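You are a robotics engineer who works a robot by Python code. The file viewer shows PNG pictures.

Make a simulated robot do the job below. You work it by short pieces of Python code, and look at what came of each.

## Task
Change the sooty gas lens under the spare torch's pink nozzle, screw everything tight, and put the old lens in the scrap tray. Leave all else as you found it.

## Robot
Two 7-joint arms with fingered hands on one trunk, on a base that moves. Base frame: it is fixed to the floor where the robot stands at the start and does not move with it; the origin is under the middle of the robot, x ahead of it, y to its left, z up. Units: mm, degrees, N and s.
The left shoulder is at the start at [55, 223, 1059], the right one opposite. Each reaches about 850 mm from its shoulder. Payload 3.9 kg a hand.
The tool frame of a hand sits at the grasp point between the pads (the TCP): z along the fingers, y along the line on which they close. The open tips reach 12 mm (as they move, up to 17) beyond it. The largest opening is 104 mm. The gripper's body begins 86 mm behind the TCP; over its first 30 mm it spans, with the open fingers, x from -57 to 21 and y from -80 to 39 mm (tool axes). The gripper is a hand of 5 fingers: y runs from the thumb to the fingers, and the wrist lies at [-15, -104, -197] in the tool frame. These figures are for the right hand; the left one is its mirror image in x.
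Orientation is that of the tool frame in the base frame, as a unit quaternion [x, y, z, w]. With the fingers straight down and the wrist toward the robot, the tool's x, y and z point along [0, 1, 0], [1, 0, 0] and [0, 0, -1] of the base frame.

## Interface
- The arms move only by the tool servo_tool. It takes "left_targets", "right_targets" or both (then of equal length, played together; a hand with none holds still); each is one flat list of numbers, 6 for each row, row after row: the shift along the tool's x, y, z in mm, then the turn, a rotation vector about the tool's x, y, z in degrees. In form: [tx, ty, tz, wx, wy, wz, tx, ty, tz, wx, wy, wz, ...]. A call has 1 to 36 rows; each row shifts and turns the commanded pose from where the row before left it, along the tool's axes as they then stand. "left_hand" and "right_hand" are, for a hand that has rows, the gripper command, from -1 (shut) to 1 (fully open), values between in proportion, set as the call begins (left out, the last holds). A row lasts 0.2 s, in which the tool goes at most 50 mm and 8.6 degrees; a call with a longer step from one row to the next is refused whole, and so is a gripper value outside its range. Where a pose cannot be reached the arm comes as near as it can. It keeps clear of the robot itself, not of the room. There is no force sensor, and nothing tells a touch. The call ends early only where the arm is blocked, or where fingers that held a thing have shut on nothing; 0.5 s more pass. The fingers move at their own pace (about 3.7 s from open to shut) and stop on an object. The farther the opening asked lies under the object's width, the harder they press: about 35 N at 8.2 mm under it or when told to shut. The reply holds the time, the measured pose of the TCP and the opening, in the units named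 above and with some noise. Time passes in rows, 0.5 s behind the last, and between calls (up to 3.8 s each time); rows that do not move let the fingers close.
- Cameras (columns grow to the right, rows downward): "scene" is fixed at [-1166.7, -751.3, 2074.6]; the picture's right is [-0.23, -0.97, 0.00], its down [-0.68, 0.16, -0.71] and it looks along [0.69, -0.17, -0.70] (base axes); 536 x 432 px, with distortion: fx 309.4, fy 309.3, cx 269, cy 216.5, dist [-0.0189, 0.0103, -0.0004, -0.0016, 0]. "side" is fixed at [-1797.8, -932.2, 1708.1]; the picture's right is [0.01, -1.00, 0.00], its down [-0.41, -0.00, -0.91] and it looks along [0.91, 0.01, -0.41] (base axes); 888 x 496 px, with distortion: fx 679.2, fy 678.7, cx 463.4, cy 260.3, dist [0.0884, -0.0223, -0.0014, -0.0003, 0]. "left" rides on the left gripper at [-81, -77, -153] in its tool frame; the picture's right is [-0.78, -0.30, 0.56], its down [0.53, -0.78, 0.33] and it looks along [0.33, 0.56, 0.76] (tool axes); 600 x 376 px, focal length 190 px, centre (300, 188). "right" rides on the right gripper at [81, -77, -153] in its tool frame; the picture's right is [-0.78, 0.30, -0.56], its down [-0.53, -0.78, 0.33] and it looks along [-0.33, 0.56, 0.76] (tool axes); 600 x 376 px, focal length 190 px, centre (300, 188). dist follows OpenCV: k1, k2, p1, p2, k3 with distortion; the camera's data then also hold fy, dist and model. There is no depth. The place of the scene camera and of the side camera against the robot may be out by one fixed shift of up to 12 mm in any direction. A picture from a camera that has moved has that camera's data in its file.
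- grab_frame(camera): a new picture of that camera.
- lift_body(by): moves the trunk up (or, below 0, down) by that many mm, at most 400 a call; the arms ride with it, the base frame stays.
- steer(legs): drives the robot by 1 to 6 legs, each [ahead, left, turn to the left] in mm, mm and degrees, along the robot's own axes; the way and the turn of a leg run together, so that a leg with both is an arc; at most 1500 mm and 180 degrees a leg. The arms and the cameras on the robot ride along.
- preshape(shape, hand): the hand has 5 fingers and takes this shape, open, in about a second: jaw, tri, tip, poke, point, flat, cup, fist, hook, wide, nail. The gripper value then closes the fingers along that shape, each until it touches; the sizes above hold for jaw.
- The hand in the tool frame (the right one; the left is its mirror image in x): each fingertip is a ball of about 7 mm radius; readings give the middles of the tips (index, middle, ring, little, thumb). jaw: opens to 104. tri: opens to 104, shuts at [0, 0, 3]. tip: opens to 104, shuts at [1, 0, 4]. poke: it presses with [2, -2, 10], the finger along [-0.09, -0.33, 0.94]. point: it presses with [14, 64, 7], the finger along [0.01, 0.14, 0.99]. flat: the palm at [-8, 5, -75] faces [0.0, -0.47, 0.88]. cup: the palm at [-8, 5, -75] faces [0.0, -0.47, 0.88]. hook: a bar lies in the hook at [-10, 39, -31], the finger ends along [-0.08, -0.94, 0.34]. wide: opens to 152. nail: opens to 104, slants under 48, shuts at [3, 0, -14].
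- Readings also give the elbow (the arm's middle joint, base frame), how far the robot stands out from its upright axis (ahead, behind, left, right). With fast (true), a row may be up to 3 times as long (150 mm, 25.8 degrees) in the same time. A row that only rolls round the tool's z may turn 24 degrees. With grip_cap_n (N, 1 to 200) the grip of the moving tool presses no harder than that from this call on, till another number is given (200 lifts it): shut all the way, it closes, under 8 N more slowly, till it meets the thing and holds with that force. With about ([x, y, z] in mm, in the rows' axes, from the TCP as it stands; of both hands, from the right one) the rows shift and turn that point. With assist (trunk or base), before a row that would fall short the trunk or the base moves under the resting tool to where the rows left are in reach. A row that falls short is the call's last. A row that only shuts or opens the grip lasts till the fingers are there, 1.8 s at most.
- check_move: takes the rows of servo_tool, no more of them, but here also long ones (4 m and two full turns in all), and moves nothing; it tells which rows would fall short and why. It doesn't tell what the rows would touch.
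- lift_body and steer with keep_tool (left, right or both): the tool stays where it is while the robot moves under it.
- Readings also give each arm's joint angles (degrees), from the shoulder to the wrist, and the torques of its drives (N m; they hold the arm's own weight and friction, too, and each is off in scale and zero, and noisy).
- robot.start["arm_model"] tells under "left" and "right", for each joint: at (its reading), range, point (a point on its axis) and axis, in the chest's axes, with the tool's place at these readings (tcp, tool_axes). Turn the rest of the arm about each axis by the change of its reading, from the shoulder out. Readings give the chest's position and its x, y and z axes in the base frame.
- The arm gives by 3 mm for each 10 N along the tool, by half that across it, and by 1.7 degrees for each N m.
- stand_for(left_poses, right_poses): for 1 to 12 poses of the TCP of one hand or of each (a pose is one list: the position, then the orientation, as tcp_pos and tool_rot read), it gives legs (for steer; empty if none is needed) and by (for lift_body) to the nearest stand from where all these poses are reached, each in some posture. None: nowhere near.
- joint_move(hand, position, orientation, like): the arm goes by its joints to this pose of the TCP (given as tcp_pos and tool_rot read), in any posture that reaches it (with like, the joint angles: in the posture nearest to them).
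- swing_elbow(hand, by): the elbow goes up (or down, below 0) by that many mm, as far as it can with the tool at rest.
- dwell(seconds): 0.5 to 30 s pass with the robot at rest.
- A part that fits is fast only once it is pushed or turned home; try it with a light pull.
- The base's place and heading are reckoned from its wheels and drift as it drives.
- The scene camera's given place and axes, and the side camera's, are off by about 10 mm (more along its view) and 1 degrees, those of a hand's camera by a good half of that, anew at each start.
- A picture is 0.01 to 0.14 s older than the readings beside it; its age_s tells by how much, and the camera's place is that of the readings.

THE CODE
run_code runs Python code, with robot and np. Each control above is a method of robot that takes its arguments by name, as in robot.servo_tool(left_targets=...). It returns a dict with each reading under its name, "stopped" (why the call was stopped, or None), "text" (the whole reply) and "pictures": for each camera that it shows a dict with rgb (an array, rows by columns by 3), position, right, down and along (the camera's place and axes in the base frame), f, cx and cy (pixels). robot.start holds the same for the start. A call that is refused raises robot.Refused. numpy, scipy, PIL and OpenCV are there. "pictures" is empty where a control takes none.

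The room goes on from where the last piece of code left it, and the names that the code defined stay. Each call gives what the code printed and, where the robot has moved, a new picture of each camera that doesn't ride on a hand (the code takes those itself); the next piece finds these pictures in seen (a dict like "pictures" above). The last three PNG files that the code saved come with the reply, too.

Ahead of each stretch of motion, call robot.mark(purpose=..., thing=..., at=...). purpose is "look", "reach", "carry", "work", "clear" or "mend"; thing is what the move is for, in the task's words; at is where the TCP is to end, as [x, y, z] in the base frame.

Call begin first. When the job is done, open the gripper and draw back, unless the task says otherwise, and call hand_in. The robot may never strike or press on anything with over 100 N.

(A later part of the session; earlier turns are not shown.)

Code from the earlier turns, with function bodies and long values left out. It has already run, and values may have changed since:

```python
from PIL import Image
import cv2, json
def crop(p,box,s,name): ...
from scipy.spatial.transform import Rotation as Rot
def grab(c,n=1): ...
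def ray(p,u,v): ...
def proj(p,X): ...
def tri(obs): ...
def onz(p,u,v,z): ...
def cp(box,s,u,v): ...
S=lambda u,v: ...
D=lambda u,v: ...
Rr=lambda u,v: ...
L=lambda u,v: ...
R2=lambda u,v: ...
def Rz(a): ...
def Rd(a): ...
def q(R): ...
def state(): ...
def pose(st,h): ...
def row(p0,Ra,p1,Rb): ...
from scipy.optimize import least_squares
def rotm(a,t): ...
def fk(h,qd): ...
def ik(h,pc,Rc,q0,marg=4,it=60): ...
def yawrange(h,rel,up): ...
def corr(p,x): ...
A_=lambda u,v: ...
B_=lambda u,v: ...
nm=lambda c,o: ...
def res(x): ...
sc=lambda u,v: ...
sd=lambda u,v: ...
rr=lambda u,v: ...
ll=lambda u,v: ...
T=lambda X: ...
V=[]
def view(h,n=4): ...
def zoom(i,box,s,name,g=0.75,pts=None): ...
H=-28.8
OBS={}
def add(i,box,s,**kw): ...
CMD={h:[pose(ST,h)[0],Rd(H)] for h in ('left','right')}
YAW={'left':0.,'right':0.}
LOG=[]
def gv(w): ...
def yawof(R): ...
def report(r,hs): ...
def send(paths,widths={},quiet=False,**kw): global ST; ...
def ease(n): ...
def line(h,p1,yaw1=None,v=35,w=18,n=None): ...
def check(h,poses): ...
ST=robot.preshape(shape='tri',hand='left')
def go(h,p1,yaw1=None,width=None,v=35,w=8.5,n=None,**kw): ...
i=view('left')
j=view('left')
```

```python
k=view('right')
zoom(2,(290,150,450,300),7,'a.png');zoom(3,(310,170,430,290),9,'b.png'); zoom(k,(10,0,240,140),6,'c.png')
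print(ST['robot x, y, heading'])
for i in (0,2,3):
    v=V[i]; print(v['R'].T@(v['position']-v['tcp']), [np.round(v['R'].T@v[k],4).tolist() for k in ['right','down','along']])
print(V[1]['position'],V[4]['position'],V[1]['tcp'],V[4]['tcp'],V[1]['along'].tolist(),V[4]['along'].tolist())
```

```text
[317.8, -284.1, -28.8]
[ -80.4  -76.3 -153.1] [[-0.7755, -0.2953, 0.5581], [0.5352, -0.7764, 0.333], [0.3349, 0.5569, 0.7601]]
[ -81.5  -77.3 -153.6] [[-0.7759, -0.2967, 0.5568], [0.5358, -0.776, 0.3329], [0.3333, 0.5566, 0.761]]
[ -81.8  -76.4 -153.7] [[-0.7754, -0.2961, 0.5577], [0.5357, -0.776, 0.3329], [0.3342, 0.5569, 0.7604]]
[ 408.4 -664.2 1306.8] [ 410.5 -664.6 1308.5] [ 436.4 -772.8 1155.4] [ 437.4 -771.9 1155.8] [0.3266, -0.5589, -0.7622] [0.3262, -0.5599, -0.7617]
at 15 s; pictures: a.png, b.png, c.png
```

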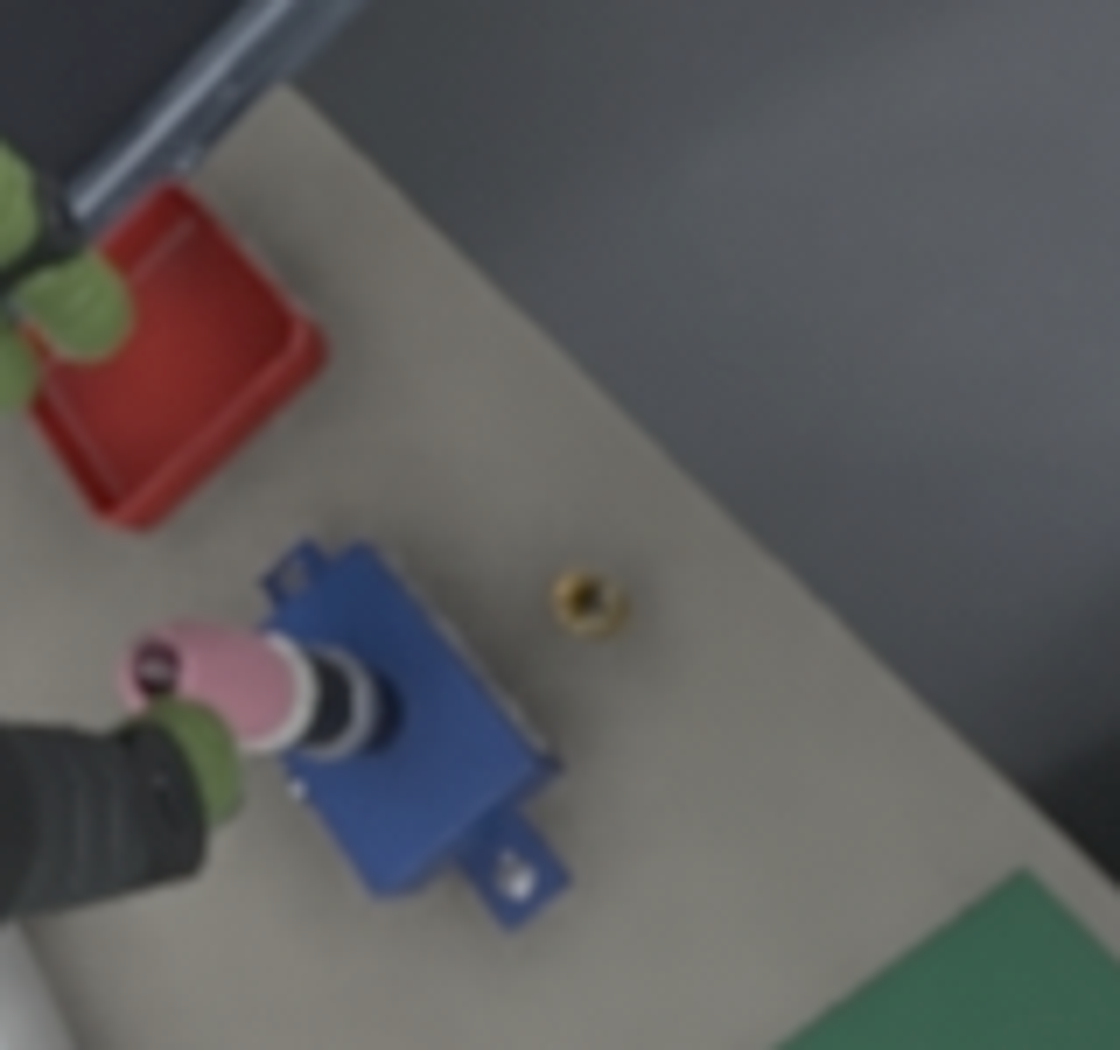

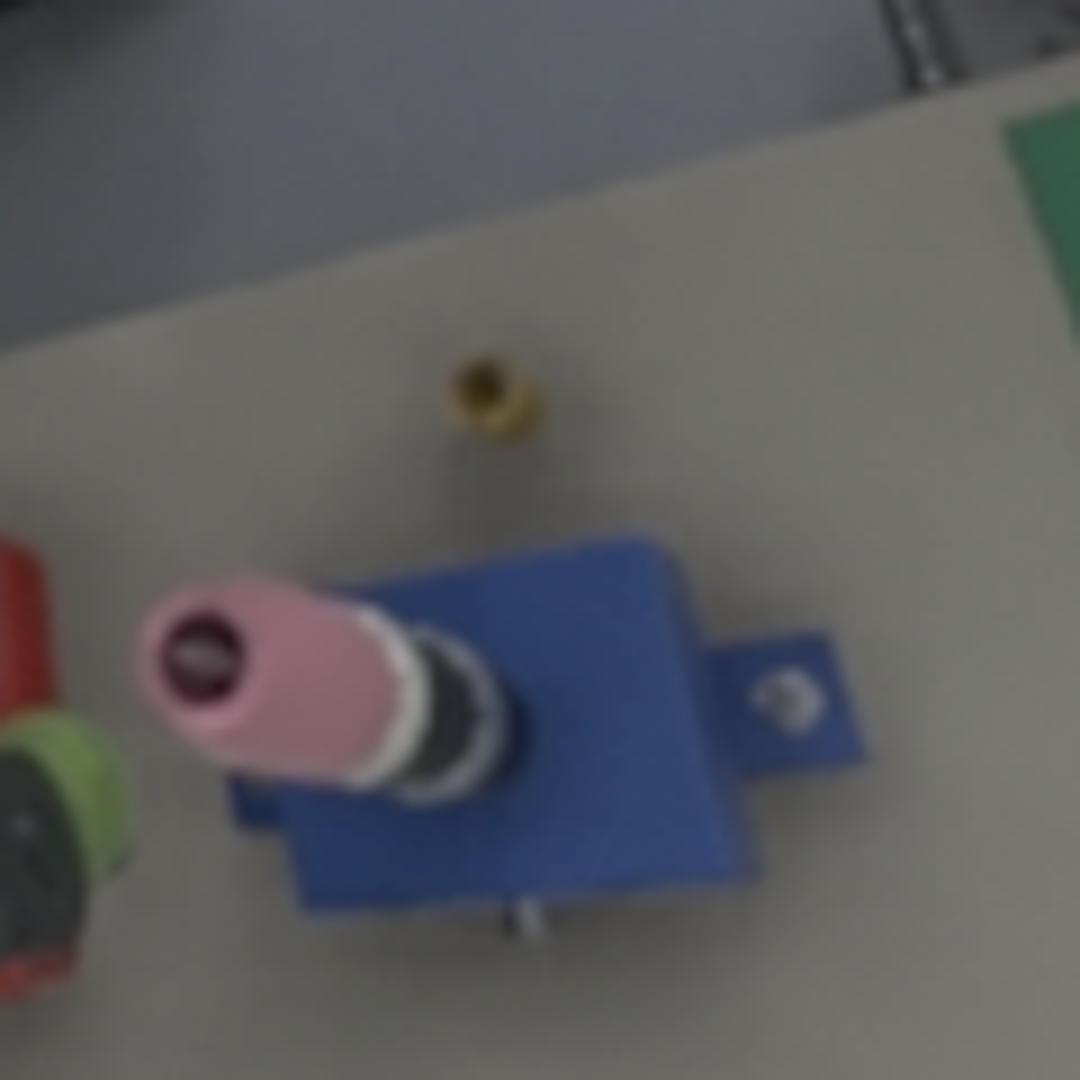

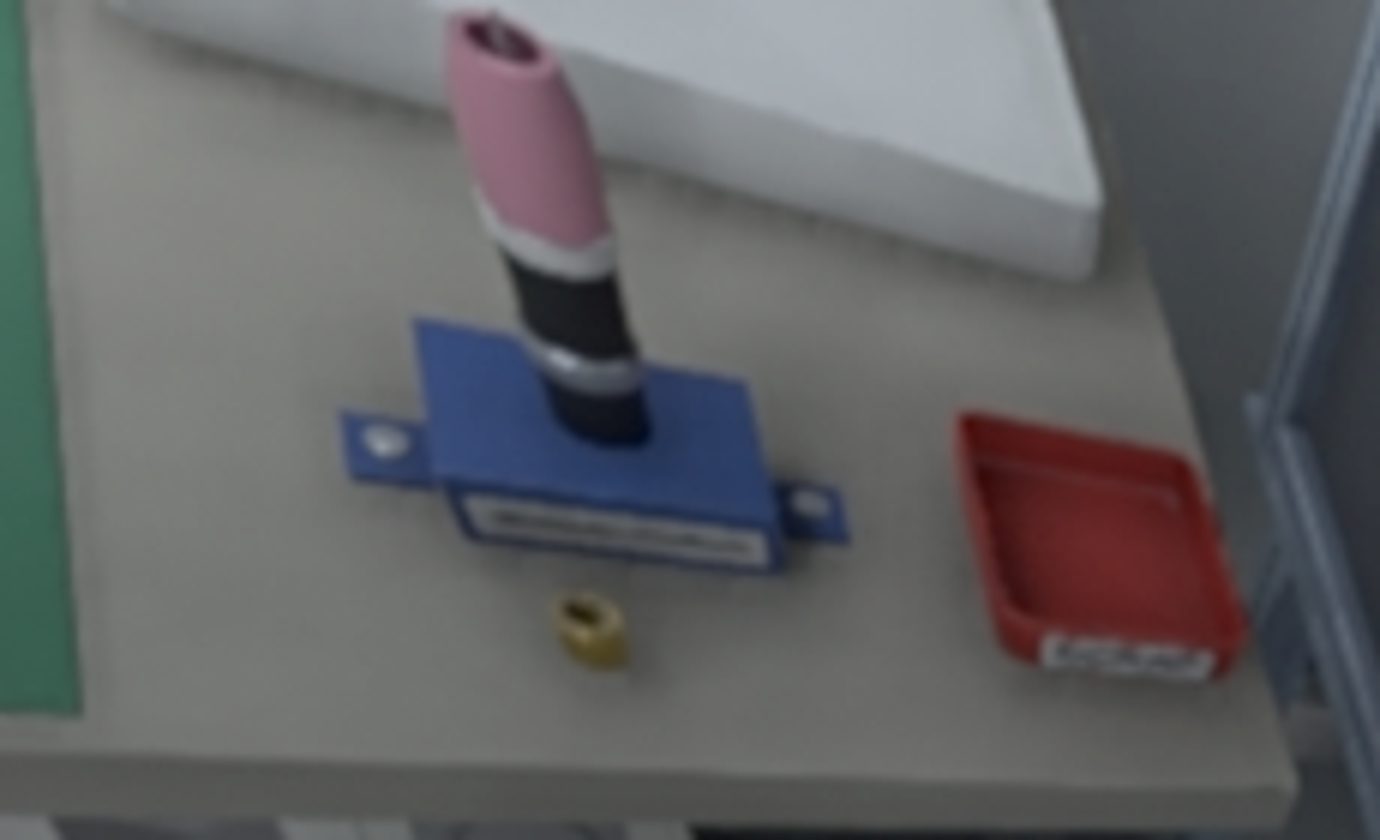

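```python
add(0,(290,125),8,eLB=(276,751),eLF=(333,772),eRB=(392,434),eRF=(449,446))
add(1,(10,0),6,eLB=(341,409),eLF=(352,479),eRB=(841,489),eRF=(851,543))
add(2,(290,150),7,scrL=(514,876),scrR=(293,576),eLB=(512,933),eLF=(574,879),eRB=(259,582),eRF=(308,537),bBL=(374,898),bFR=(363,541),bFL=(540,762),mat=(1026,866),tab=(287,82),ntop=(156,669),lens=(583,598))
add(3,(310,170),9,scrL=(788,701),eLB=(868,762),eLF=(828,630),eRB=(238,828),bBR=(303,914),mat=(1000,122),ntop=(202,657),lens=(483,384))
add(3,(0,0),2,tab=(560,434),sign1=(405,10),cabf=(664,326))
add(2,(0,0),2,cabf=(917,259))
OBS.pop((3,'cabf'));OBS.pop((2,'cabf'));OBS.pop((3,'sign1'))
NOM={'left':(np.array([-81,-77,-153.]),np.array([[-0.7758,-0.2958,0.5573],[0.5352,-0.7762,0.3333],[0.3340,0.5568,0.7605]]).T),
     'right':(np.array([81,-77,-153.]),np.array([[-0.7758,0.2958,-0.5573],[-0.5352,-0.7762,0.3333],[-0.3340,0.5568,0.7605]]).T)}
NOM={h:(t,Rot.from_matrix(R).as_matrix()) for h,(t,R) in NOM.items()}
def toolpose(v):
    t,Rn=NOM[v['hand']]; Rc=Rot.from_matrix(np.array([v['right'],v['down'],v['along']]).T).as_matrix()
    R1=Rc@Rn.T; R=Rot.from_matrix([R1,v['R']]).mean().as_matrix()
    return (v['position']-R@t+v['tcp'])/2,R
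def rv(x): return Rot.from_rotvec(x,degrees=True).as_matrix()
def cam(h,p,R,m):
    t,Rn=NOM[h]; return p+R@(t+m[:3]),R@rv(m[3:6])@Rn
def pj(c,X):
    Y=(np.atleast_2d(X)-c[0])@c[1]; return Y[:,:2]/Y[:,2:]*189.5+[299.5,187.5]
def bundle(verbose=True,tipobs=[]):
    global MNT,PT,DV
    names=sorted({k for i,k in OBS}); names=[k for k in names if sum(kk==k for i,kk in OBS)>1]; vs=sorted({i for i,k in OBS})
    X0=np.array([tri([(V[i],*OBS[(i,kk)]) for i,kk in OBS if kk==k])[0] for k in names]); TP={i:toolpose(V[i]) for i in vs}
    def un(x): return {'left':x[:6],'right':x[6:12]},dict(zip(vs,x[12:12+6*len(vs)].reshape(-1,6))),dict(zip(names,x[12+6*len(vs):].reshape(-1,3)))
    def f(x):
        M,Dv,X=un(x); r=[x[:12]/np.array(([3.5]*3+[.45]*3)*2)]
        for i in vs:
            r.append(Dv[i]/np.array([.6]*3+[.08]*3)); h=V[i]['hand']
            c=cam(h,TP[i][0]+Dv[i][:3],rv(Dv[i][3:])@TP[i][1],M[h]); ks=[k for k in names if (i,k) in OBS]
            r.append(((pj(c,np.array([X[k] for k in ks]))-np.array([OBS[(i,k)] for k in ks]))/0.35).ravel())
        for grp,sg in ((['eLB','eLF','eRB','eRF'],.2),(['bBL','bBR','bFL','bFR'],.3),(['scrL','scrR'],.2),(['mat','tab'],1.5)):
            z=np.array([X[k][2] for k in grp]); r.append((z-z.mean())/sg)
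        return np.concatenate(r)
    s=least_squares(f,np.r_[np.zeros(12+6*len(vs)),X0.ravel()],loss='soft_l1')
    MNT,DV,PT=un(s.x); sd_=un(np.sqrt(np.diag(np.linalg.inv(s.jac.T@s.jac))))
    if verbose:
        print('cost',s.cost,'n',len(s.fun),'max',abs(s.fun).max())
        for h in MNT: print(h,MNT[h].round(2).tolist(),sd_[0][h].round(2).tolist())
        for i in DV: print(i,DV[i].round(2).tolist())
        for k in PT: print(k,PT[k],sd_[2][k])
bundle()
```

```text
cost 17.716323984315522 n 148 max 2.3225960521842484
left [0.41, 0.22, -0.97, -0.28, 0.5, -0.48] [1.69, 1.95, 2.87, 0.24, 0.18, 0.4]
right [0.34, -0.59, 0.94, 0.51, 0.07, 0.3] [2.69, 2.67, 2.87, 0.31, 0.27, 0.36]
0 [-0.1, 0.08, -0.1, 0.01, 0.01, 0.01]
1 [-0.01, 0.02, -0.03, 0.01, 0.01, -0.01]
2 [0.09, -0.23, -0.01, -0.02, -0.01, -0.04]
3 [0.02, 0.12, 0.14, -0.0, 0.0, 0.03]
bBL [ 810.2 -497.   885.2] [1.4 1.2 5.4]
bBR [ 830.8 -574.   885.2] [1.4 1.2 5.4]
bFL [ 752.1 -511.   885.2] [1.1 1.1 5.4]
bFR [ 772.2 -588.6  885.1] [1.2 1.1 5.4]
eLB [ 786.7 -479.   860. ] [1.2 1.2 5.6]
eLF [ 763.4 -485.5  860. ] [1.1 1.1 5.6]
eRB [ 818.7 -600.4  860. ] [1.3 1.2 5.6]
eRF [ 796.2 -606.1  860. ] [1.4 1.1 5.6]
lens [ 722.3 -547.4  877.7] [0.8 0.8 5.2]
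mat [ 663.  -455.1  860. ] [1.3 1.3 5.3]
ntop [ 791.4 -542.9 1005.4] [1.1 1.  4.1]
scrL [ 777.4 -491.3  864.1] [1.2 1.1 5.6]
scrR [ 804.2 -594.   864.2] [1.5 1.1 5.6]
tab [ 735.4 -769.8  860.1] [1.6 2.1 5.5]
at 15 s; pictures: none, as the robot has not moved
```

```python
def vcam(i):
    v=V[i]; p,R=toolpose(v); d=DV.get(i,np.zeros(6)); return cam(v['hand'],p+d[:3],rv(d[3:])@R,MNT[v['hand']])
def ring(c,r,n=60,R=np.eye(3)):
    a=np.linspace(0,2*np.pi,n,endpoint=False); return np.array(c)+np.c_[r*np.cos(a),r*np.sin(a),0*a]@R.T
def unwarp(i,xy,z0,z1,half=25,s=8,c=None,g=.75,grid=True):
    # picture resampled on the upright plane through xy that faces the camera
    c=c or vcam(i); d=np.r_[xy-c[0][:2],0]; d/=np.linalg.norm(d); e=np.array([d[1],-d[0],0])
    a=(np.arange(int(2*half*s))+.5)/s-half; z=z1-(np.arange(int((z1-z0)*s))+.5)/s
    X=np.r_[xy,0]+a[None,:,None]*e+z[:,None,None]*np.array([0,0,1.])
    uv=pj(c,X.reshape(-1,3)).reshape(len(z),len(a),2).astype(np.float32)
    im=cv2.remap((255*(V[i]['rgb']/255.)**g).astype(np.uint8),uv[...,0],uv[...,1],cv2.INTER_CUBIC)
    if grid:
        for zz in range(int(np.ceil(z0/5)*5),int(z1)+1,5):
            y=int((z1-zz)*s); cv2.line(im,(0,y),(12,y),(0,255,255),1); cv2.line(im,(int(half*s)-3,y),(int(half*s)+3,y),(0,255,255),1)
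            if zz%10==0: cv2.putText(im,str(zz),(14,y+4),0,.4,(0,255,255))
        for aa in range(-20,21,5): cv2.line(im,(int((aa+half)*s),0),(int((aa+half)*s),10),(0,255,255),1)
    return im
def save(ims,name):
    hh=max(i.shape[0] for i in ims); Image.fromarray(np.hstack([np.pad(i,((0,hh-i.shape[0]),(0,4),(0,0))) for i in ims])).save(name)
AX=np.array([791.4,-542.8])
save([unwarp(i,AX,930,1030) for i in (0,1,2,3)],'a.png')
pts=np.vstack([ring([*AX,1005.4],8.5),ring([*AX,992],12),ring([*AX,960],12)])
save([zoom(1,(75,0,130,55),14,None,pts=pj(vcam(1),pts)),zoom(3,(320,220,375,275),14,None,pts=pj(vcam(3),pts))],'b.png')
```

```text
at 15 s; pictures: a.png, b.png
```

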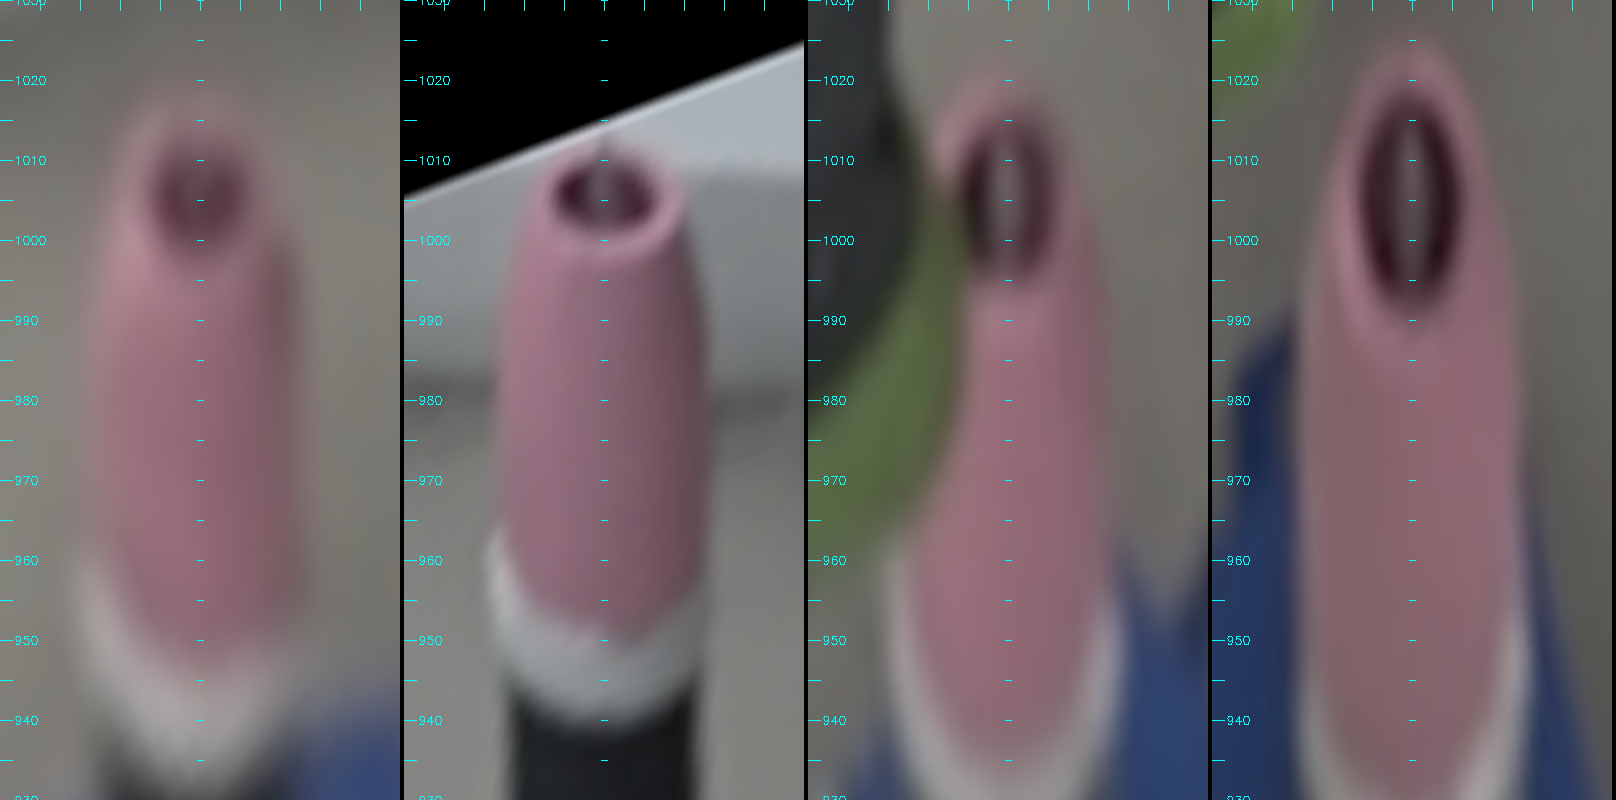

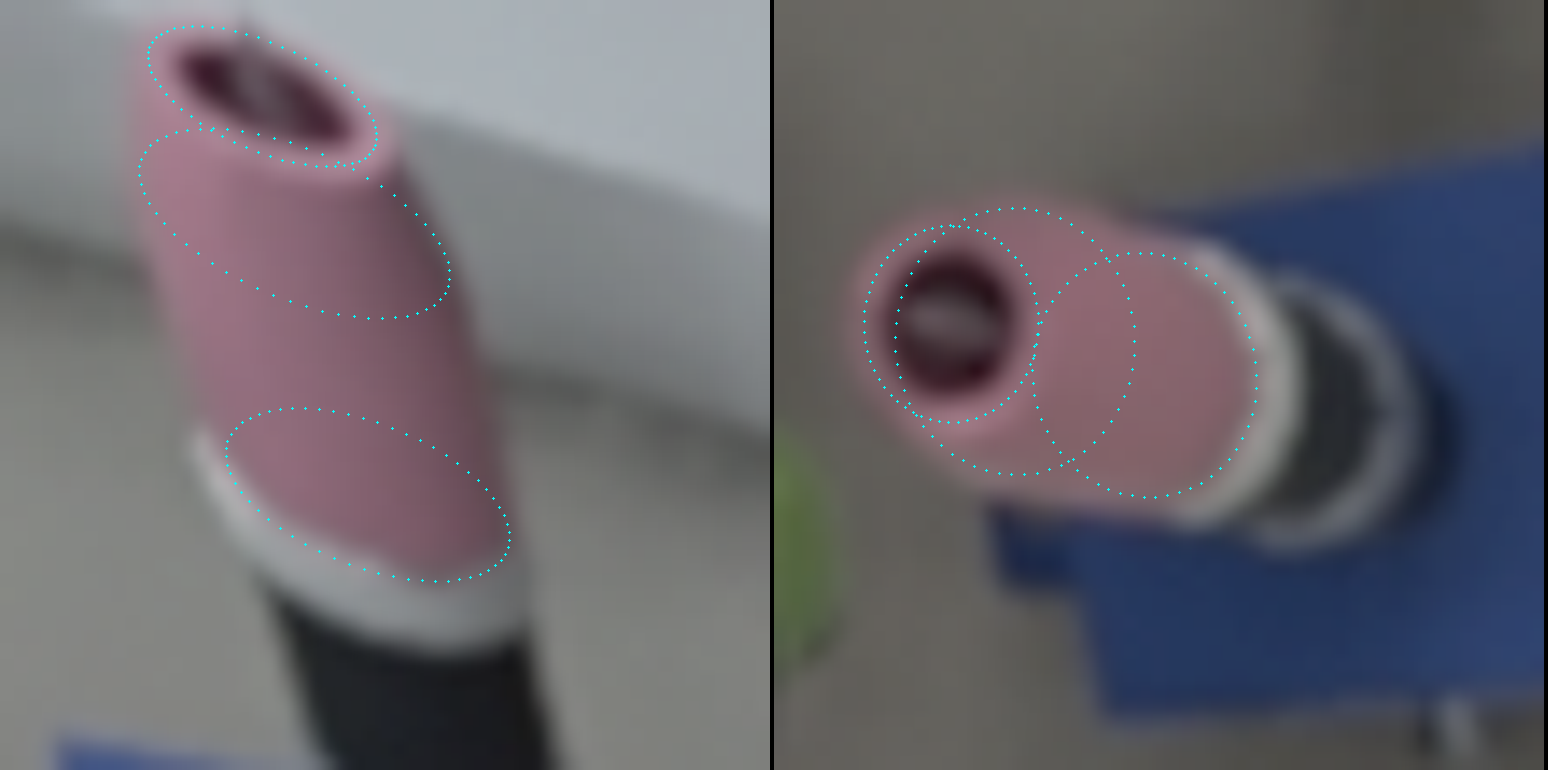

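```python
def via(h,pts,yaws=None,v=35,w=8.5,vend=None,R=None):
    # one flowing path through way points; v may be a list (mm a row) for each leg
    P=[CMD[h][0]]+[np.array(p,float) for p in pts]; Y=[YAW[h]]+(list(yaws) if yaws is not None else [YAW[h]]*len(pts))
    vs=v if isinstance(v,(list,tuple)) else [v]*len(pts)
    T=np.r_[0,np.cumsum([max(np.linalg.norm(P[k+1]-P[k])/vs[k],abs(Y[k+1]-Y[k])/w,1e-6) for k in range(len(pts))])]
    n=1
    while np.diff(np.r_[0,ease(n)]).max()*T[-1]>1: n+=1
    P=np.array(P); out=[]
    for s in ease(n)*T[-1]:
        out.append((np.array([np.interp(s,T,P[:,k]) for k in range(3)]),Rd(H+np.interp(s,T,Y))))
    return out
CMD['left'][0]=CMD['left'][0]+[2.0,2.0,0.8]   # book-keeping: commanded pose as measured
robot.mark(purpose='reach',thing='pink nozzle',at=[791.4,-542.8,981.5])
send({'left':via('left',[[*AX,1035],[*AX,981.5]],v=[22,14])},{'left':40})
i=view('left'); j=view('right')
pts=np.vstack([ring([*AX,1005.4],6.5),ring([*AX,988],13.5),ring([*AX,961],13.5)]+[PT[k][None] for k in PT])
zoom(i,(250,150,450,300),6,'a.png',pts=pj(vcam(i),pts)); zoom(j,(10,0,240,140),6,'b.png');
```

```text
!! None {"left joints allow a turn about the tool's z of": [10.0, -220.0]}
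left t 17.4 stop None tcp [ 791.  -541.5  980.3] err [-0.4  1.3 -1.2] roterr [0.21, 0.14, 0.13] yaw -119.9 w 40.2
   q [81.3, 5.6, -73.1, 40.4, 108.7, -90.5, -85.7] tau [19.34, -1.18, 5.59, 1.69, 0.71, 0.1, 0.14] elbow [728.4, -242.4, 1172.3] chest z 1219.0
   tips [[-9.3, 26.8, 3.8], [9.5, 27.2, 4.2], [24.6, -6.6, -55.1], [36.9, -7.5, -62.1], [-0.1, -26.5, 2.9]]
at 17 s; pictures: scene, side, a.png, b.png
```

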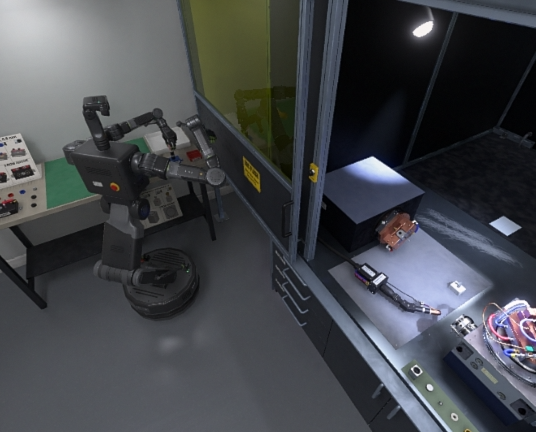

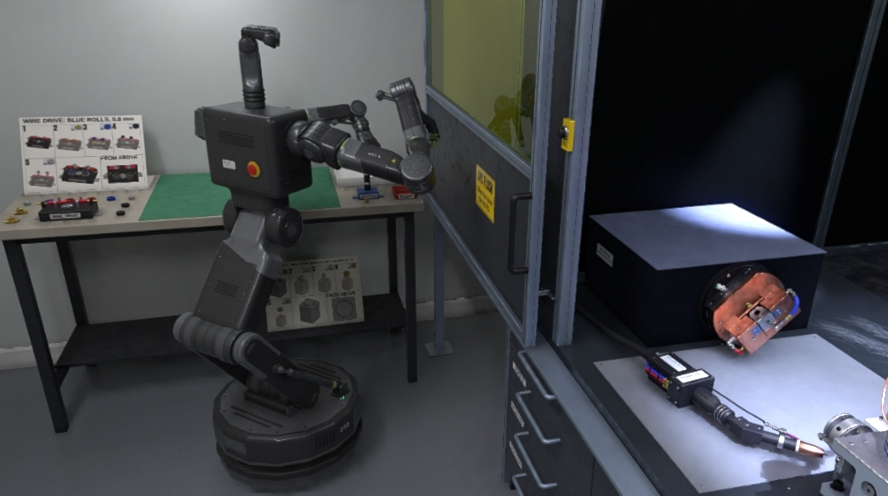

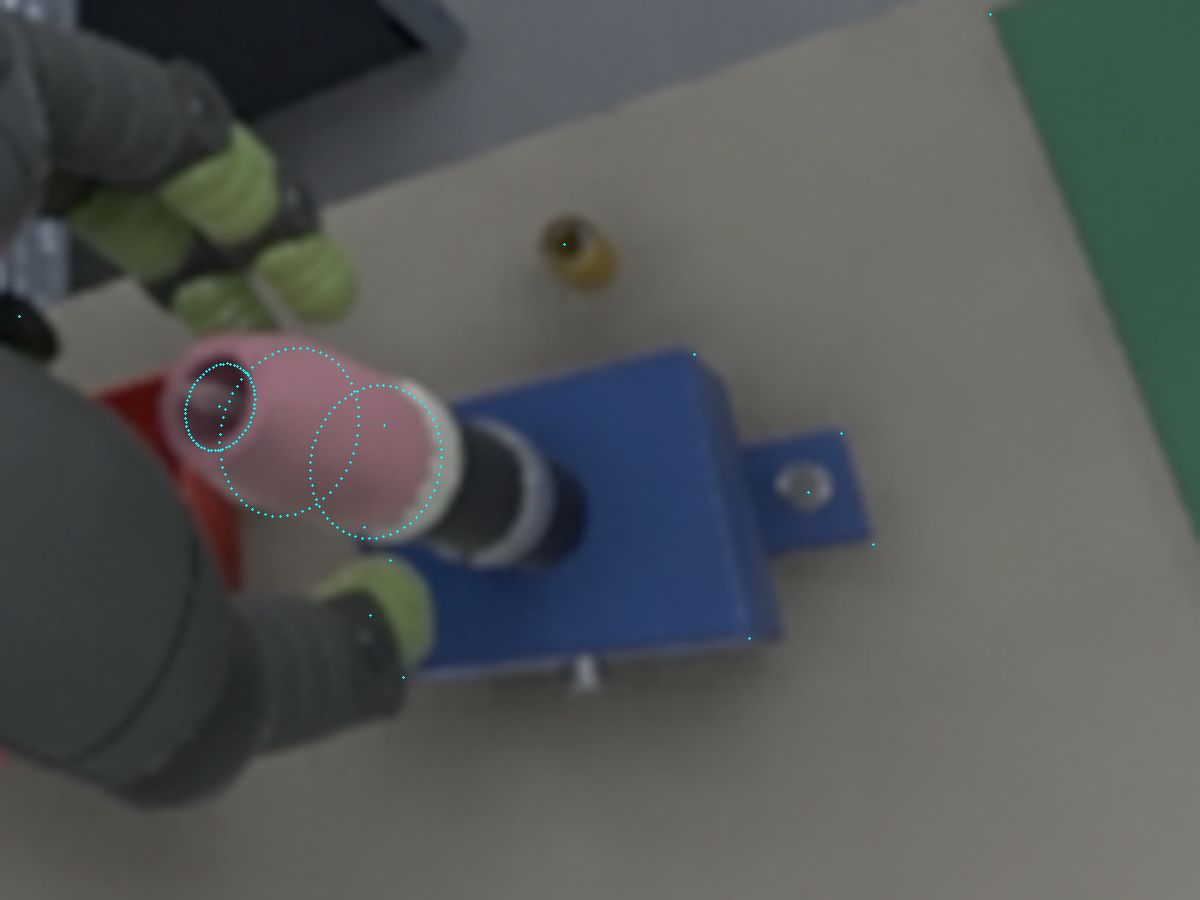

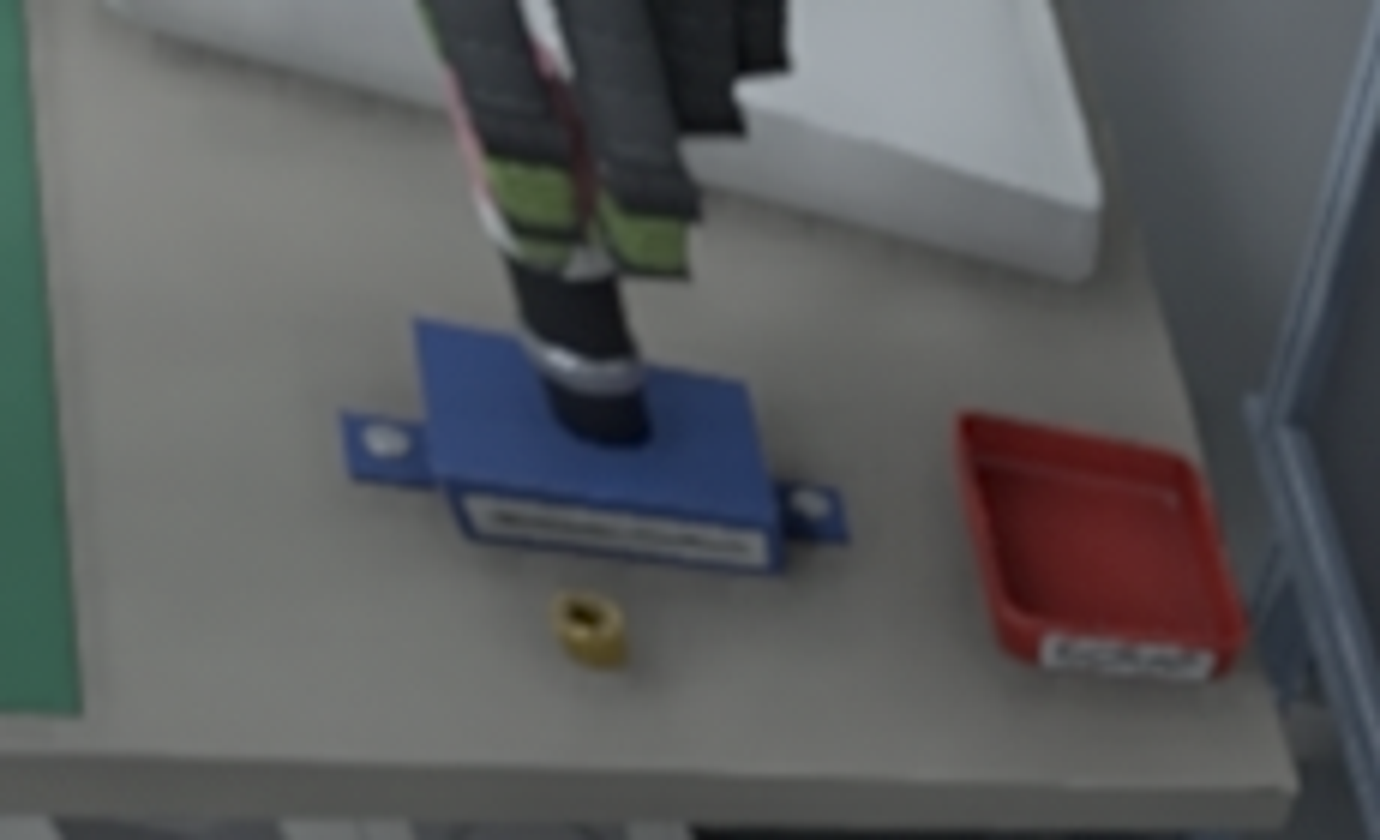

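```python
add(5,(250,150),6,scrL=(804,487),eLB=(873,540),eLF=(841,427),bBR=(401,676),mat=(993,9),ntop=(218,400),lens=(566,238),bBL=(745,636),bFL=(691,346))
bundle()
print(toolpose(V[5])[0]+DV[5][:3])
pts=np.vstack([ring(PT['ntop'],6.5)]+[PT[k][None] for k in PT])
zoom(5,(270,175,410,275),10,'a.png',pts=pj(vcam(5),pts));
```

```text
cost 21.918555528675974 n 172 max 1.8799045937368777
left [0.68, 0.1, -1.46, -0.42, 0.53, -0.56] [1.66, 1.71, 3.02, 0.21, 0.17, 0.39]
right [1.02, -0.56, 1.44, 0.31, 0.18, 0.26] [2.55, 2.52, 3.02, 0.27, 0.26, 0.35]
0 [-0.07, 0.02, -0.13, 0.0, 0.01, 0.01]
1 [-0.0, 0.03, -0.04, 0.01, 0.0, -0.01]
2 [0.07, -0.08, 0.05, -0.01, -0.01, -0.05]
3 [-0.2, 0.21, 0.24, -0.0, 0.01, 0.03]
5 [0.2, -0.17, -0.11, -0.0, -0.01, 0.02]
bBL [ 809.8 -497.4  889.1] [1.1 1.1 4.1]
bBR [ 830.4 -573.5  889. ] [1.  1.1 4.1]
bFL [ 751.4 -511.4  889.2] [0.9 0.8 4. ]
bFR [ 771.7 -588.2  889. ] [1.  1.  4.1]
eLB [ 786.2 -479.2  864. ] [1.  1.  4.2]
eLF [ 762.8 -485.8  863.9] [1.  0.9 4.2]
eRB [ 818.2 -599.8  864. ] [1.  1.  4.2]
eRF [ 795.8 -605.5  863.9] [1.2 1.  4.2]
lens [ 722.1 -547.2  881.3] [0.8 0.7 4. ]
mat [ 663.4 -455.6  863.4] [1.2 1.  4. ]
ntop [ 791.1 -542.5 1007.7] [1.  0.9 3.4]
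scrL [ 776.9 -491.7  868.3] [1.  0.9 4.2]
scrR [ 803.6 -593.5  868.3] [1.2 1.  4.2]
tab [ 735.6 -768.3  863.7] [1.5 1.5 4.3]
[ 791.1 -542.   980.6]
at 17 s; pictures: a.png
```

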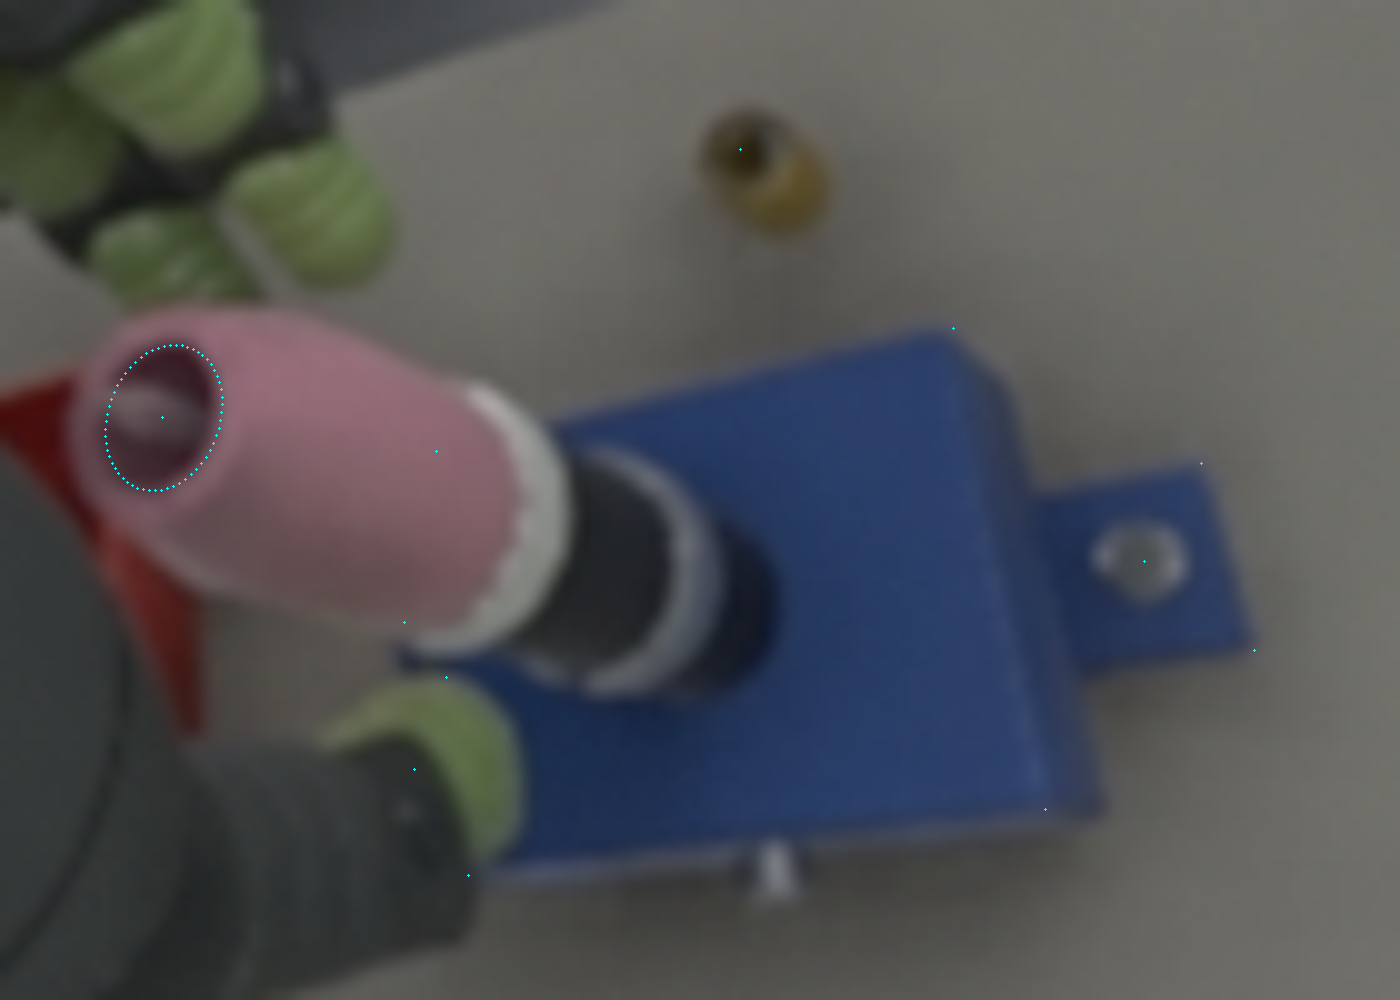

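```python
AX=np.array([791.1,-542.5])
def hold(h,width,n=1,**kw): return send({h:[tuple(CMD[h])]*n},{h:width},**kw)
robot.mark(purpose='work',thing='pink nozzle',at=[791.1,-542.5,981.5])
hold('left',0,2,grip_cap_n=25)
i=view('left'); print(i,toolpose(V[i])[0])
zoom(i,(270,175,410,275),10,'a.png',pts=pj(vcam(i),pts));
```

```text
!! None {"left joints allow a turn about the tool's z of": [10.0, -220.0]}
left t 19.6 stop None tcp [ 790.6 -541.6  980.5] err [-0.8  1.2 -1. ] roterr [0.21, 0.14, 0.23] yaw -119.8 w 18.7
   q [81.2, 5.6, -73.0, 40.4, 108.7, -90.5, -85.7] tau [19.53, -0.16, 5.27, 1.83, 0.56, 0.19, 0.19] elbow [728.4, -242.4, 1172.3] chest z 1219.0
   tips [[-8.7, 16.4, 4.6], [9.6, 17.1, 3.1], [24.8, -6.6, -62.2], [35.9, -7.1, -67.9], [0.5, -16.0, 1.7]]
7 [ 790.7 -542.   980.9]
at 20 s; pictures: scene, side, a.png
```

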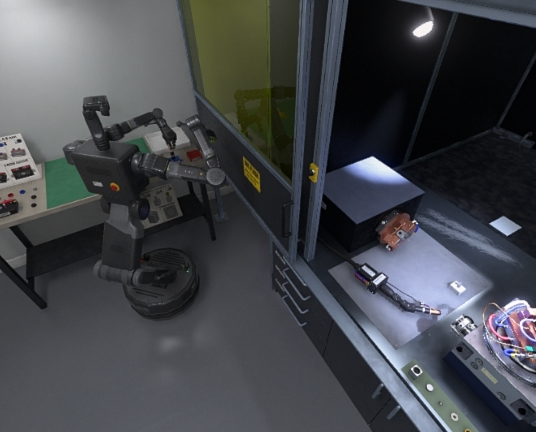

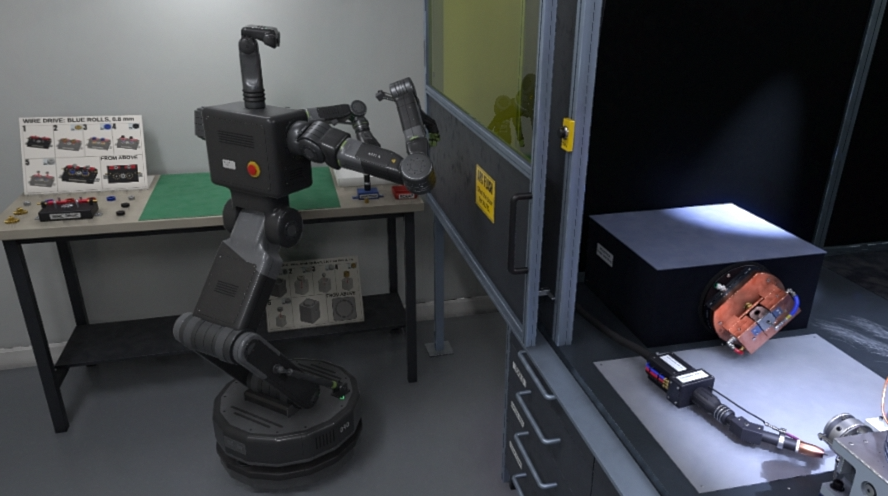

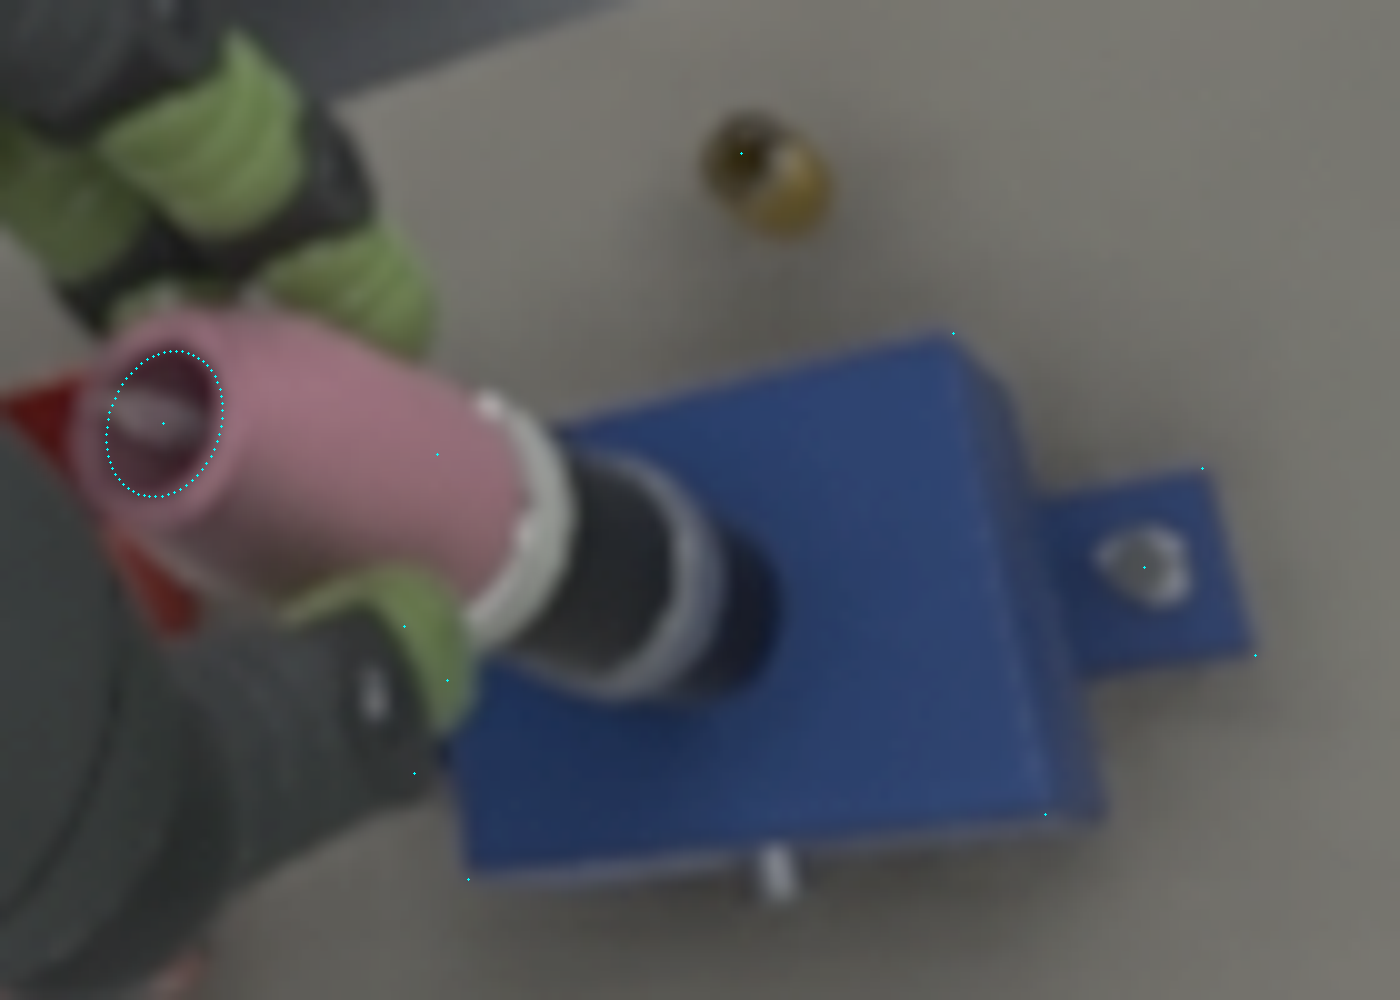

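```python
def twist(h,yaw1,width=None,w=14,pre=0,**kw):
    path=[tuple(CMD[h])]*pre+line(h,CMD[h][0],yaw1,w=w)
    r=send({h:path},{h:width},**kw); YAW[h]=yaw1; return r
twist('left',70,w=12)
i=view('left'); j=view('right'); print(i,toolpose(V[i])[0])
zoom(i,(270,175,430,315),8,'a.png',pts=pj(vcam(i),pts)); zoom(j,(60,0,160,80),10,'b.png');
```

```text
!! None {"left joints allow a turn about the tool's z of": [200.0, -30.0]}
left t 23.6 stop None tcp [ 788.2 -544.6  980.7] err [-3.2 -1.8 -0.8] roterr [-0.19, -0.42, 0.03] yaw 70.0 w 17.8
   q [87.1, -4.9, -91.3, 59.9, 59.4, -112.4, 130.1] tau [18.07, 2.49, 4.87, -1.01, -1.44, -0.93, 0.27] elbow [697.2, -294.6, 1194.6] chest z 1217.9
   tips [[-9.2, 14.1, 4.1], [8.7, 16.8, 3.2], [25.2, -4.0, -65.3], [37.2, -5.6, -70.0], [0.5, -16.0, 1.7]]
8 [ 788.4 -543.6  980.7]
at 24 s; pictures: scene, side, a.png, b.png
```

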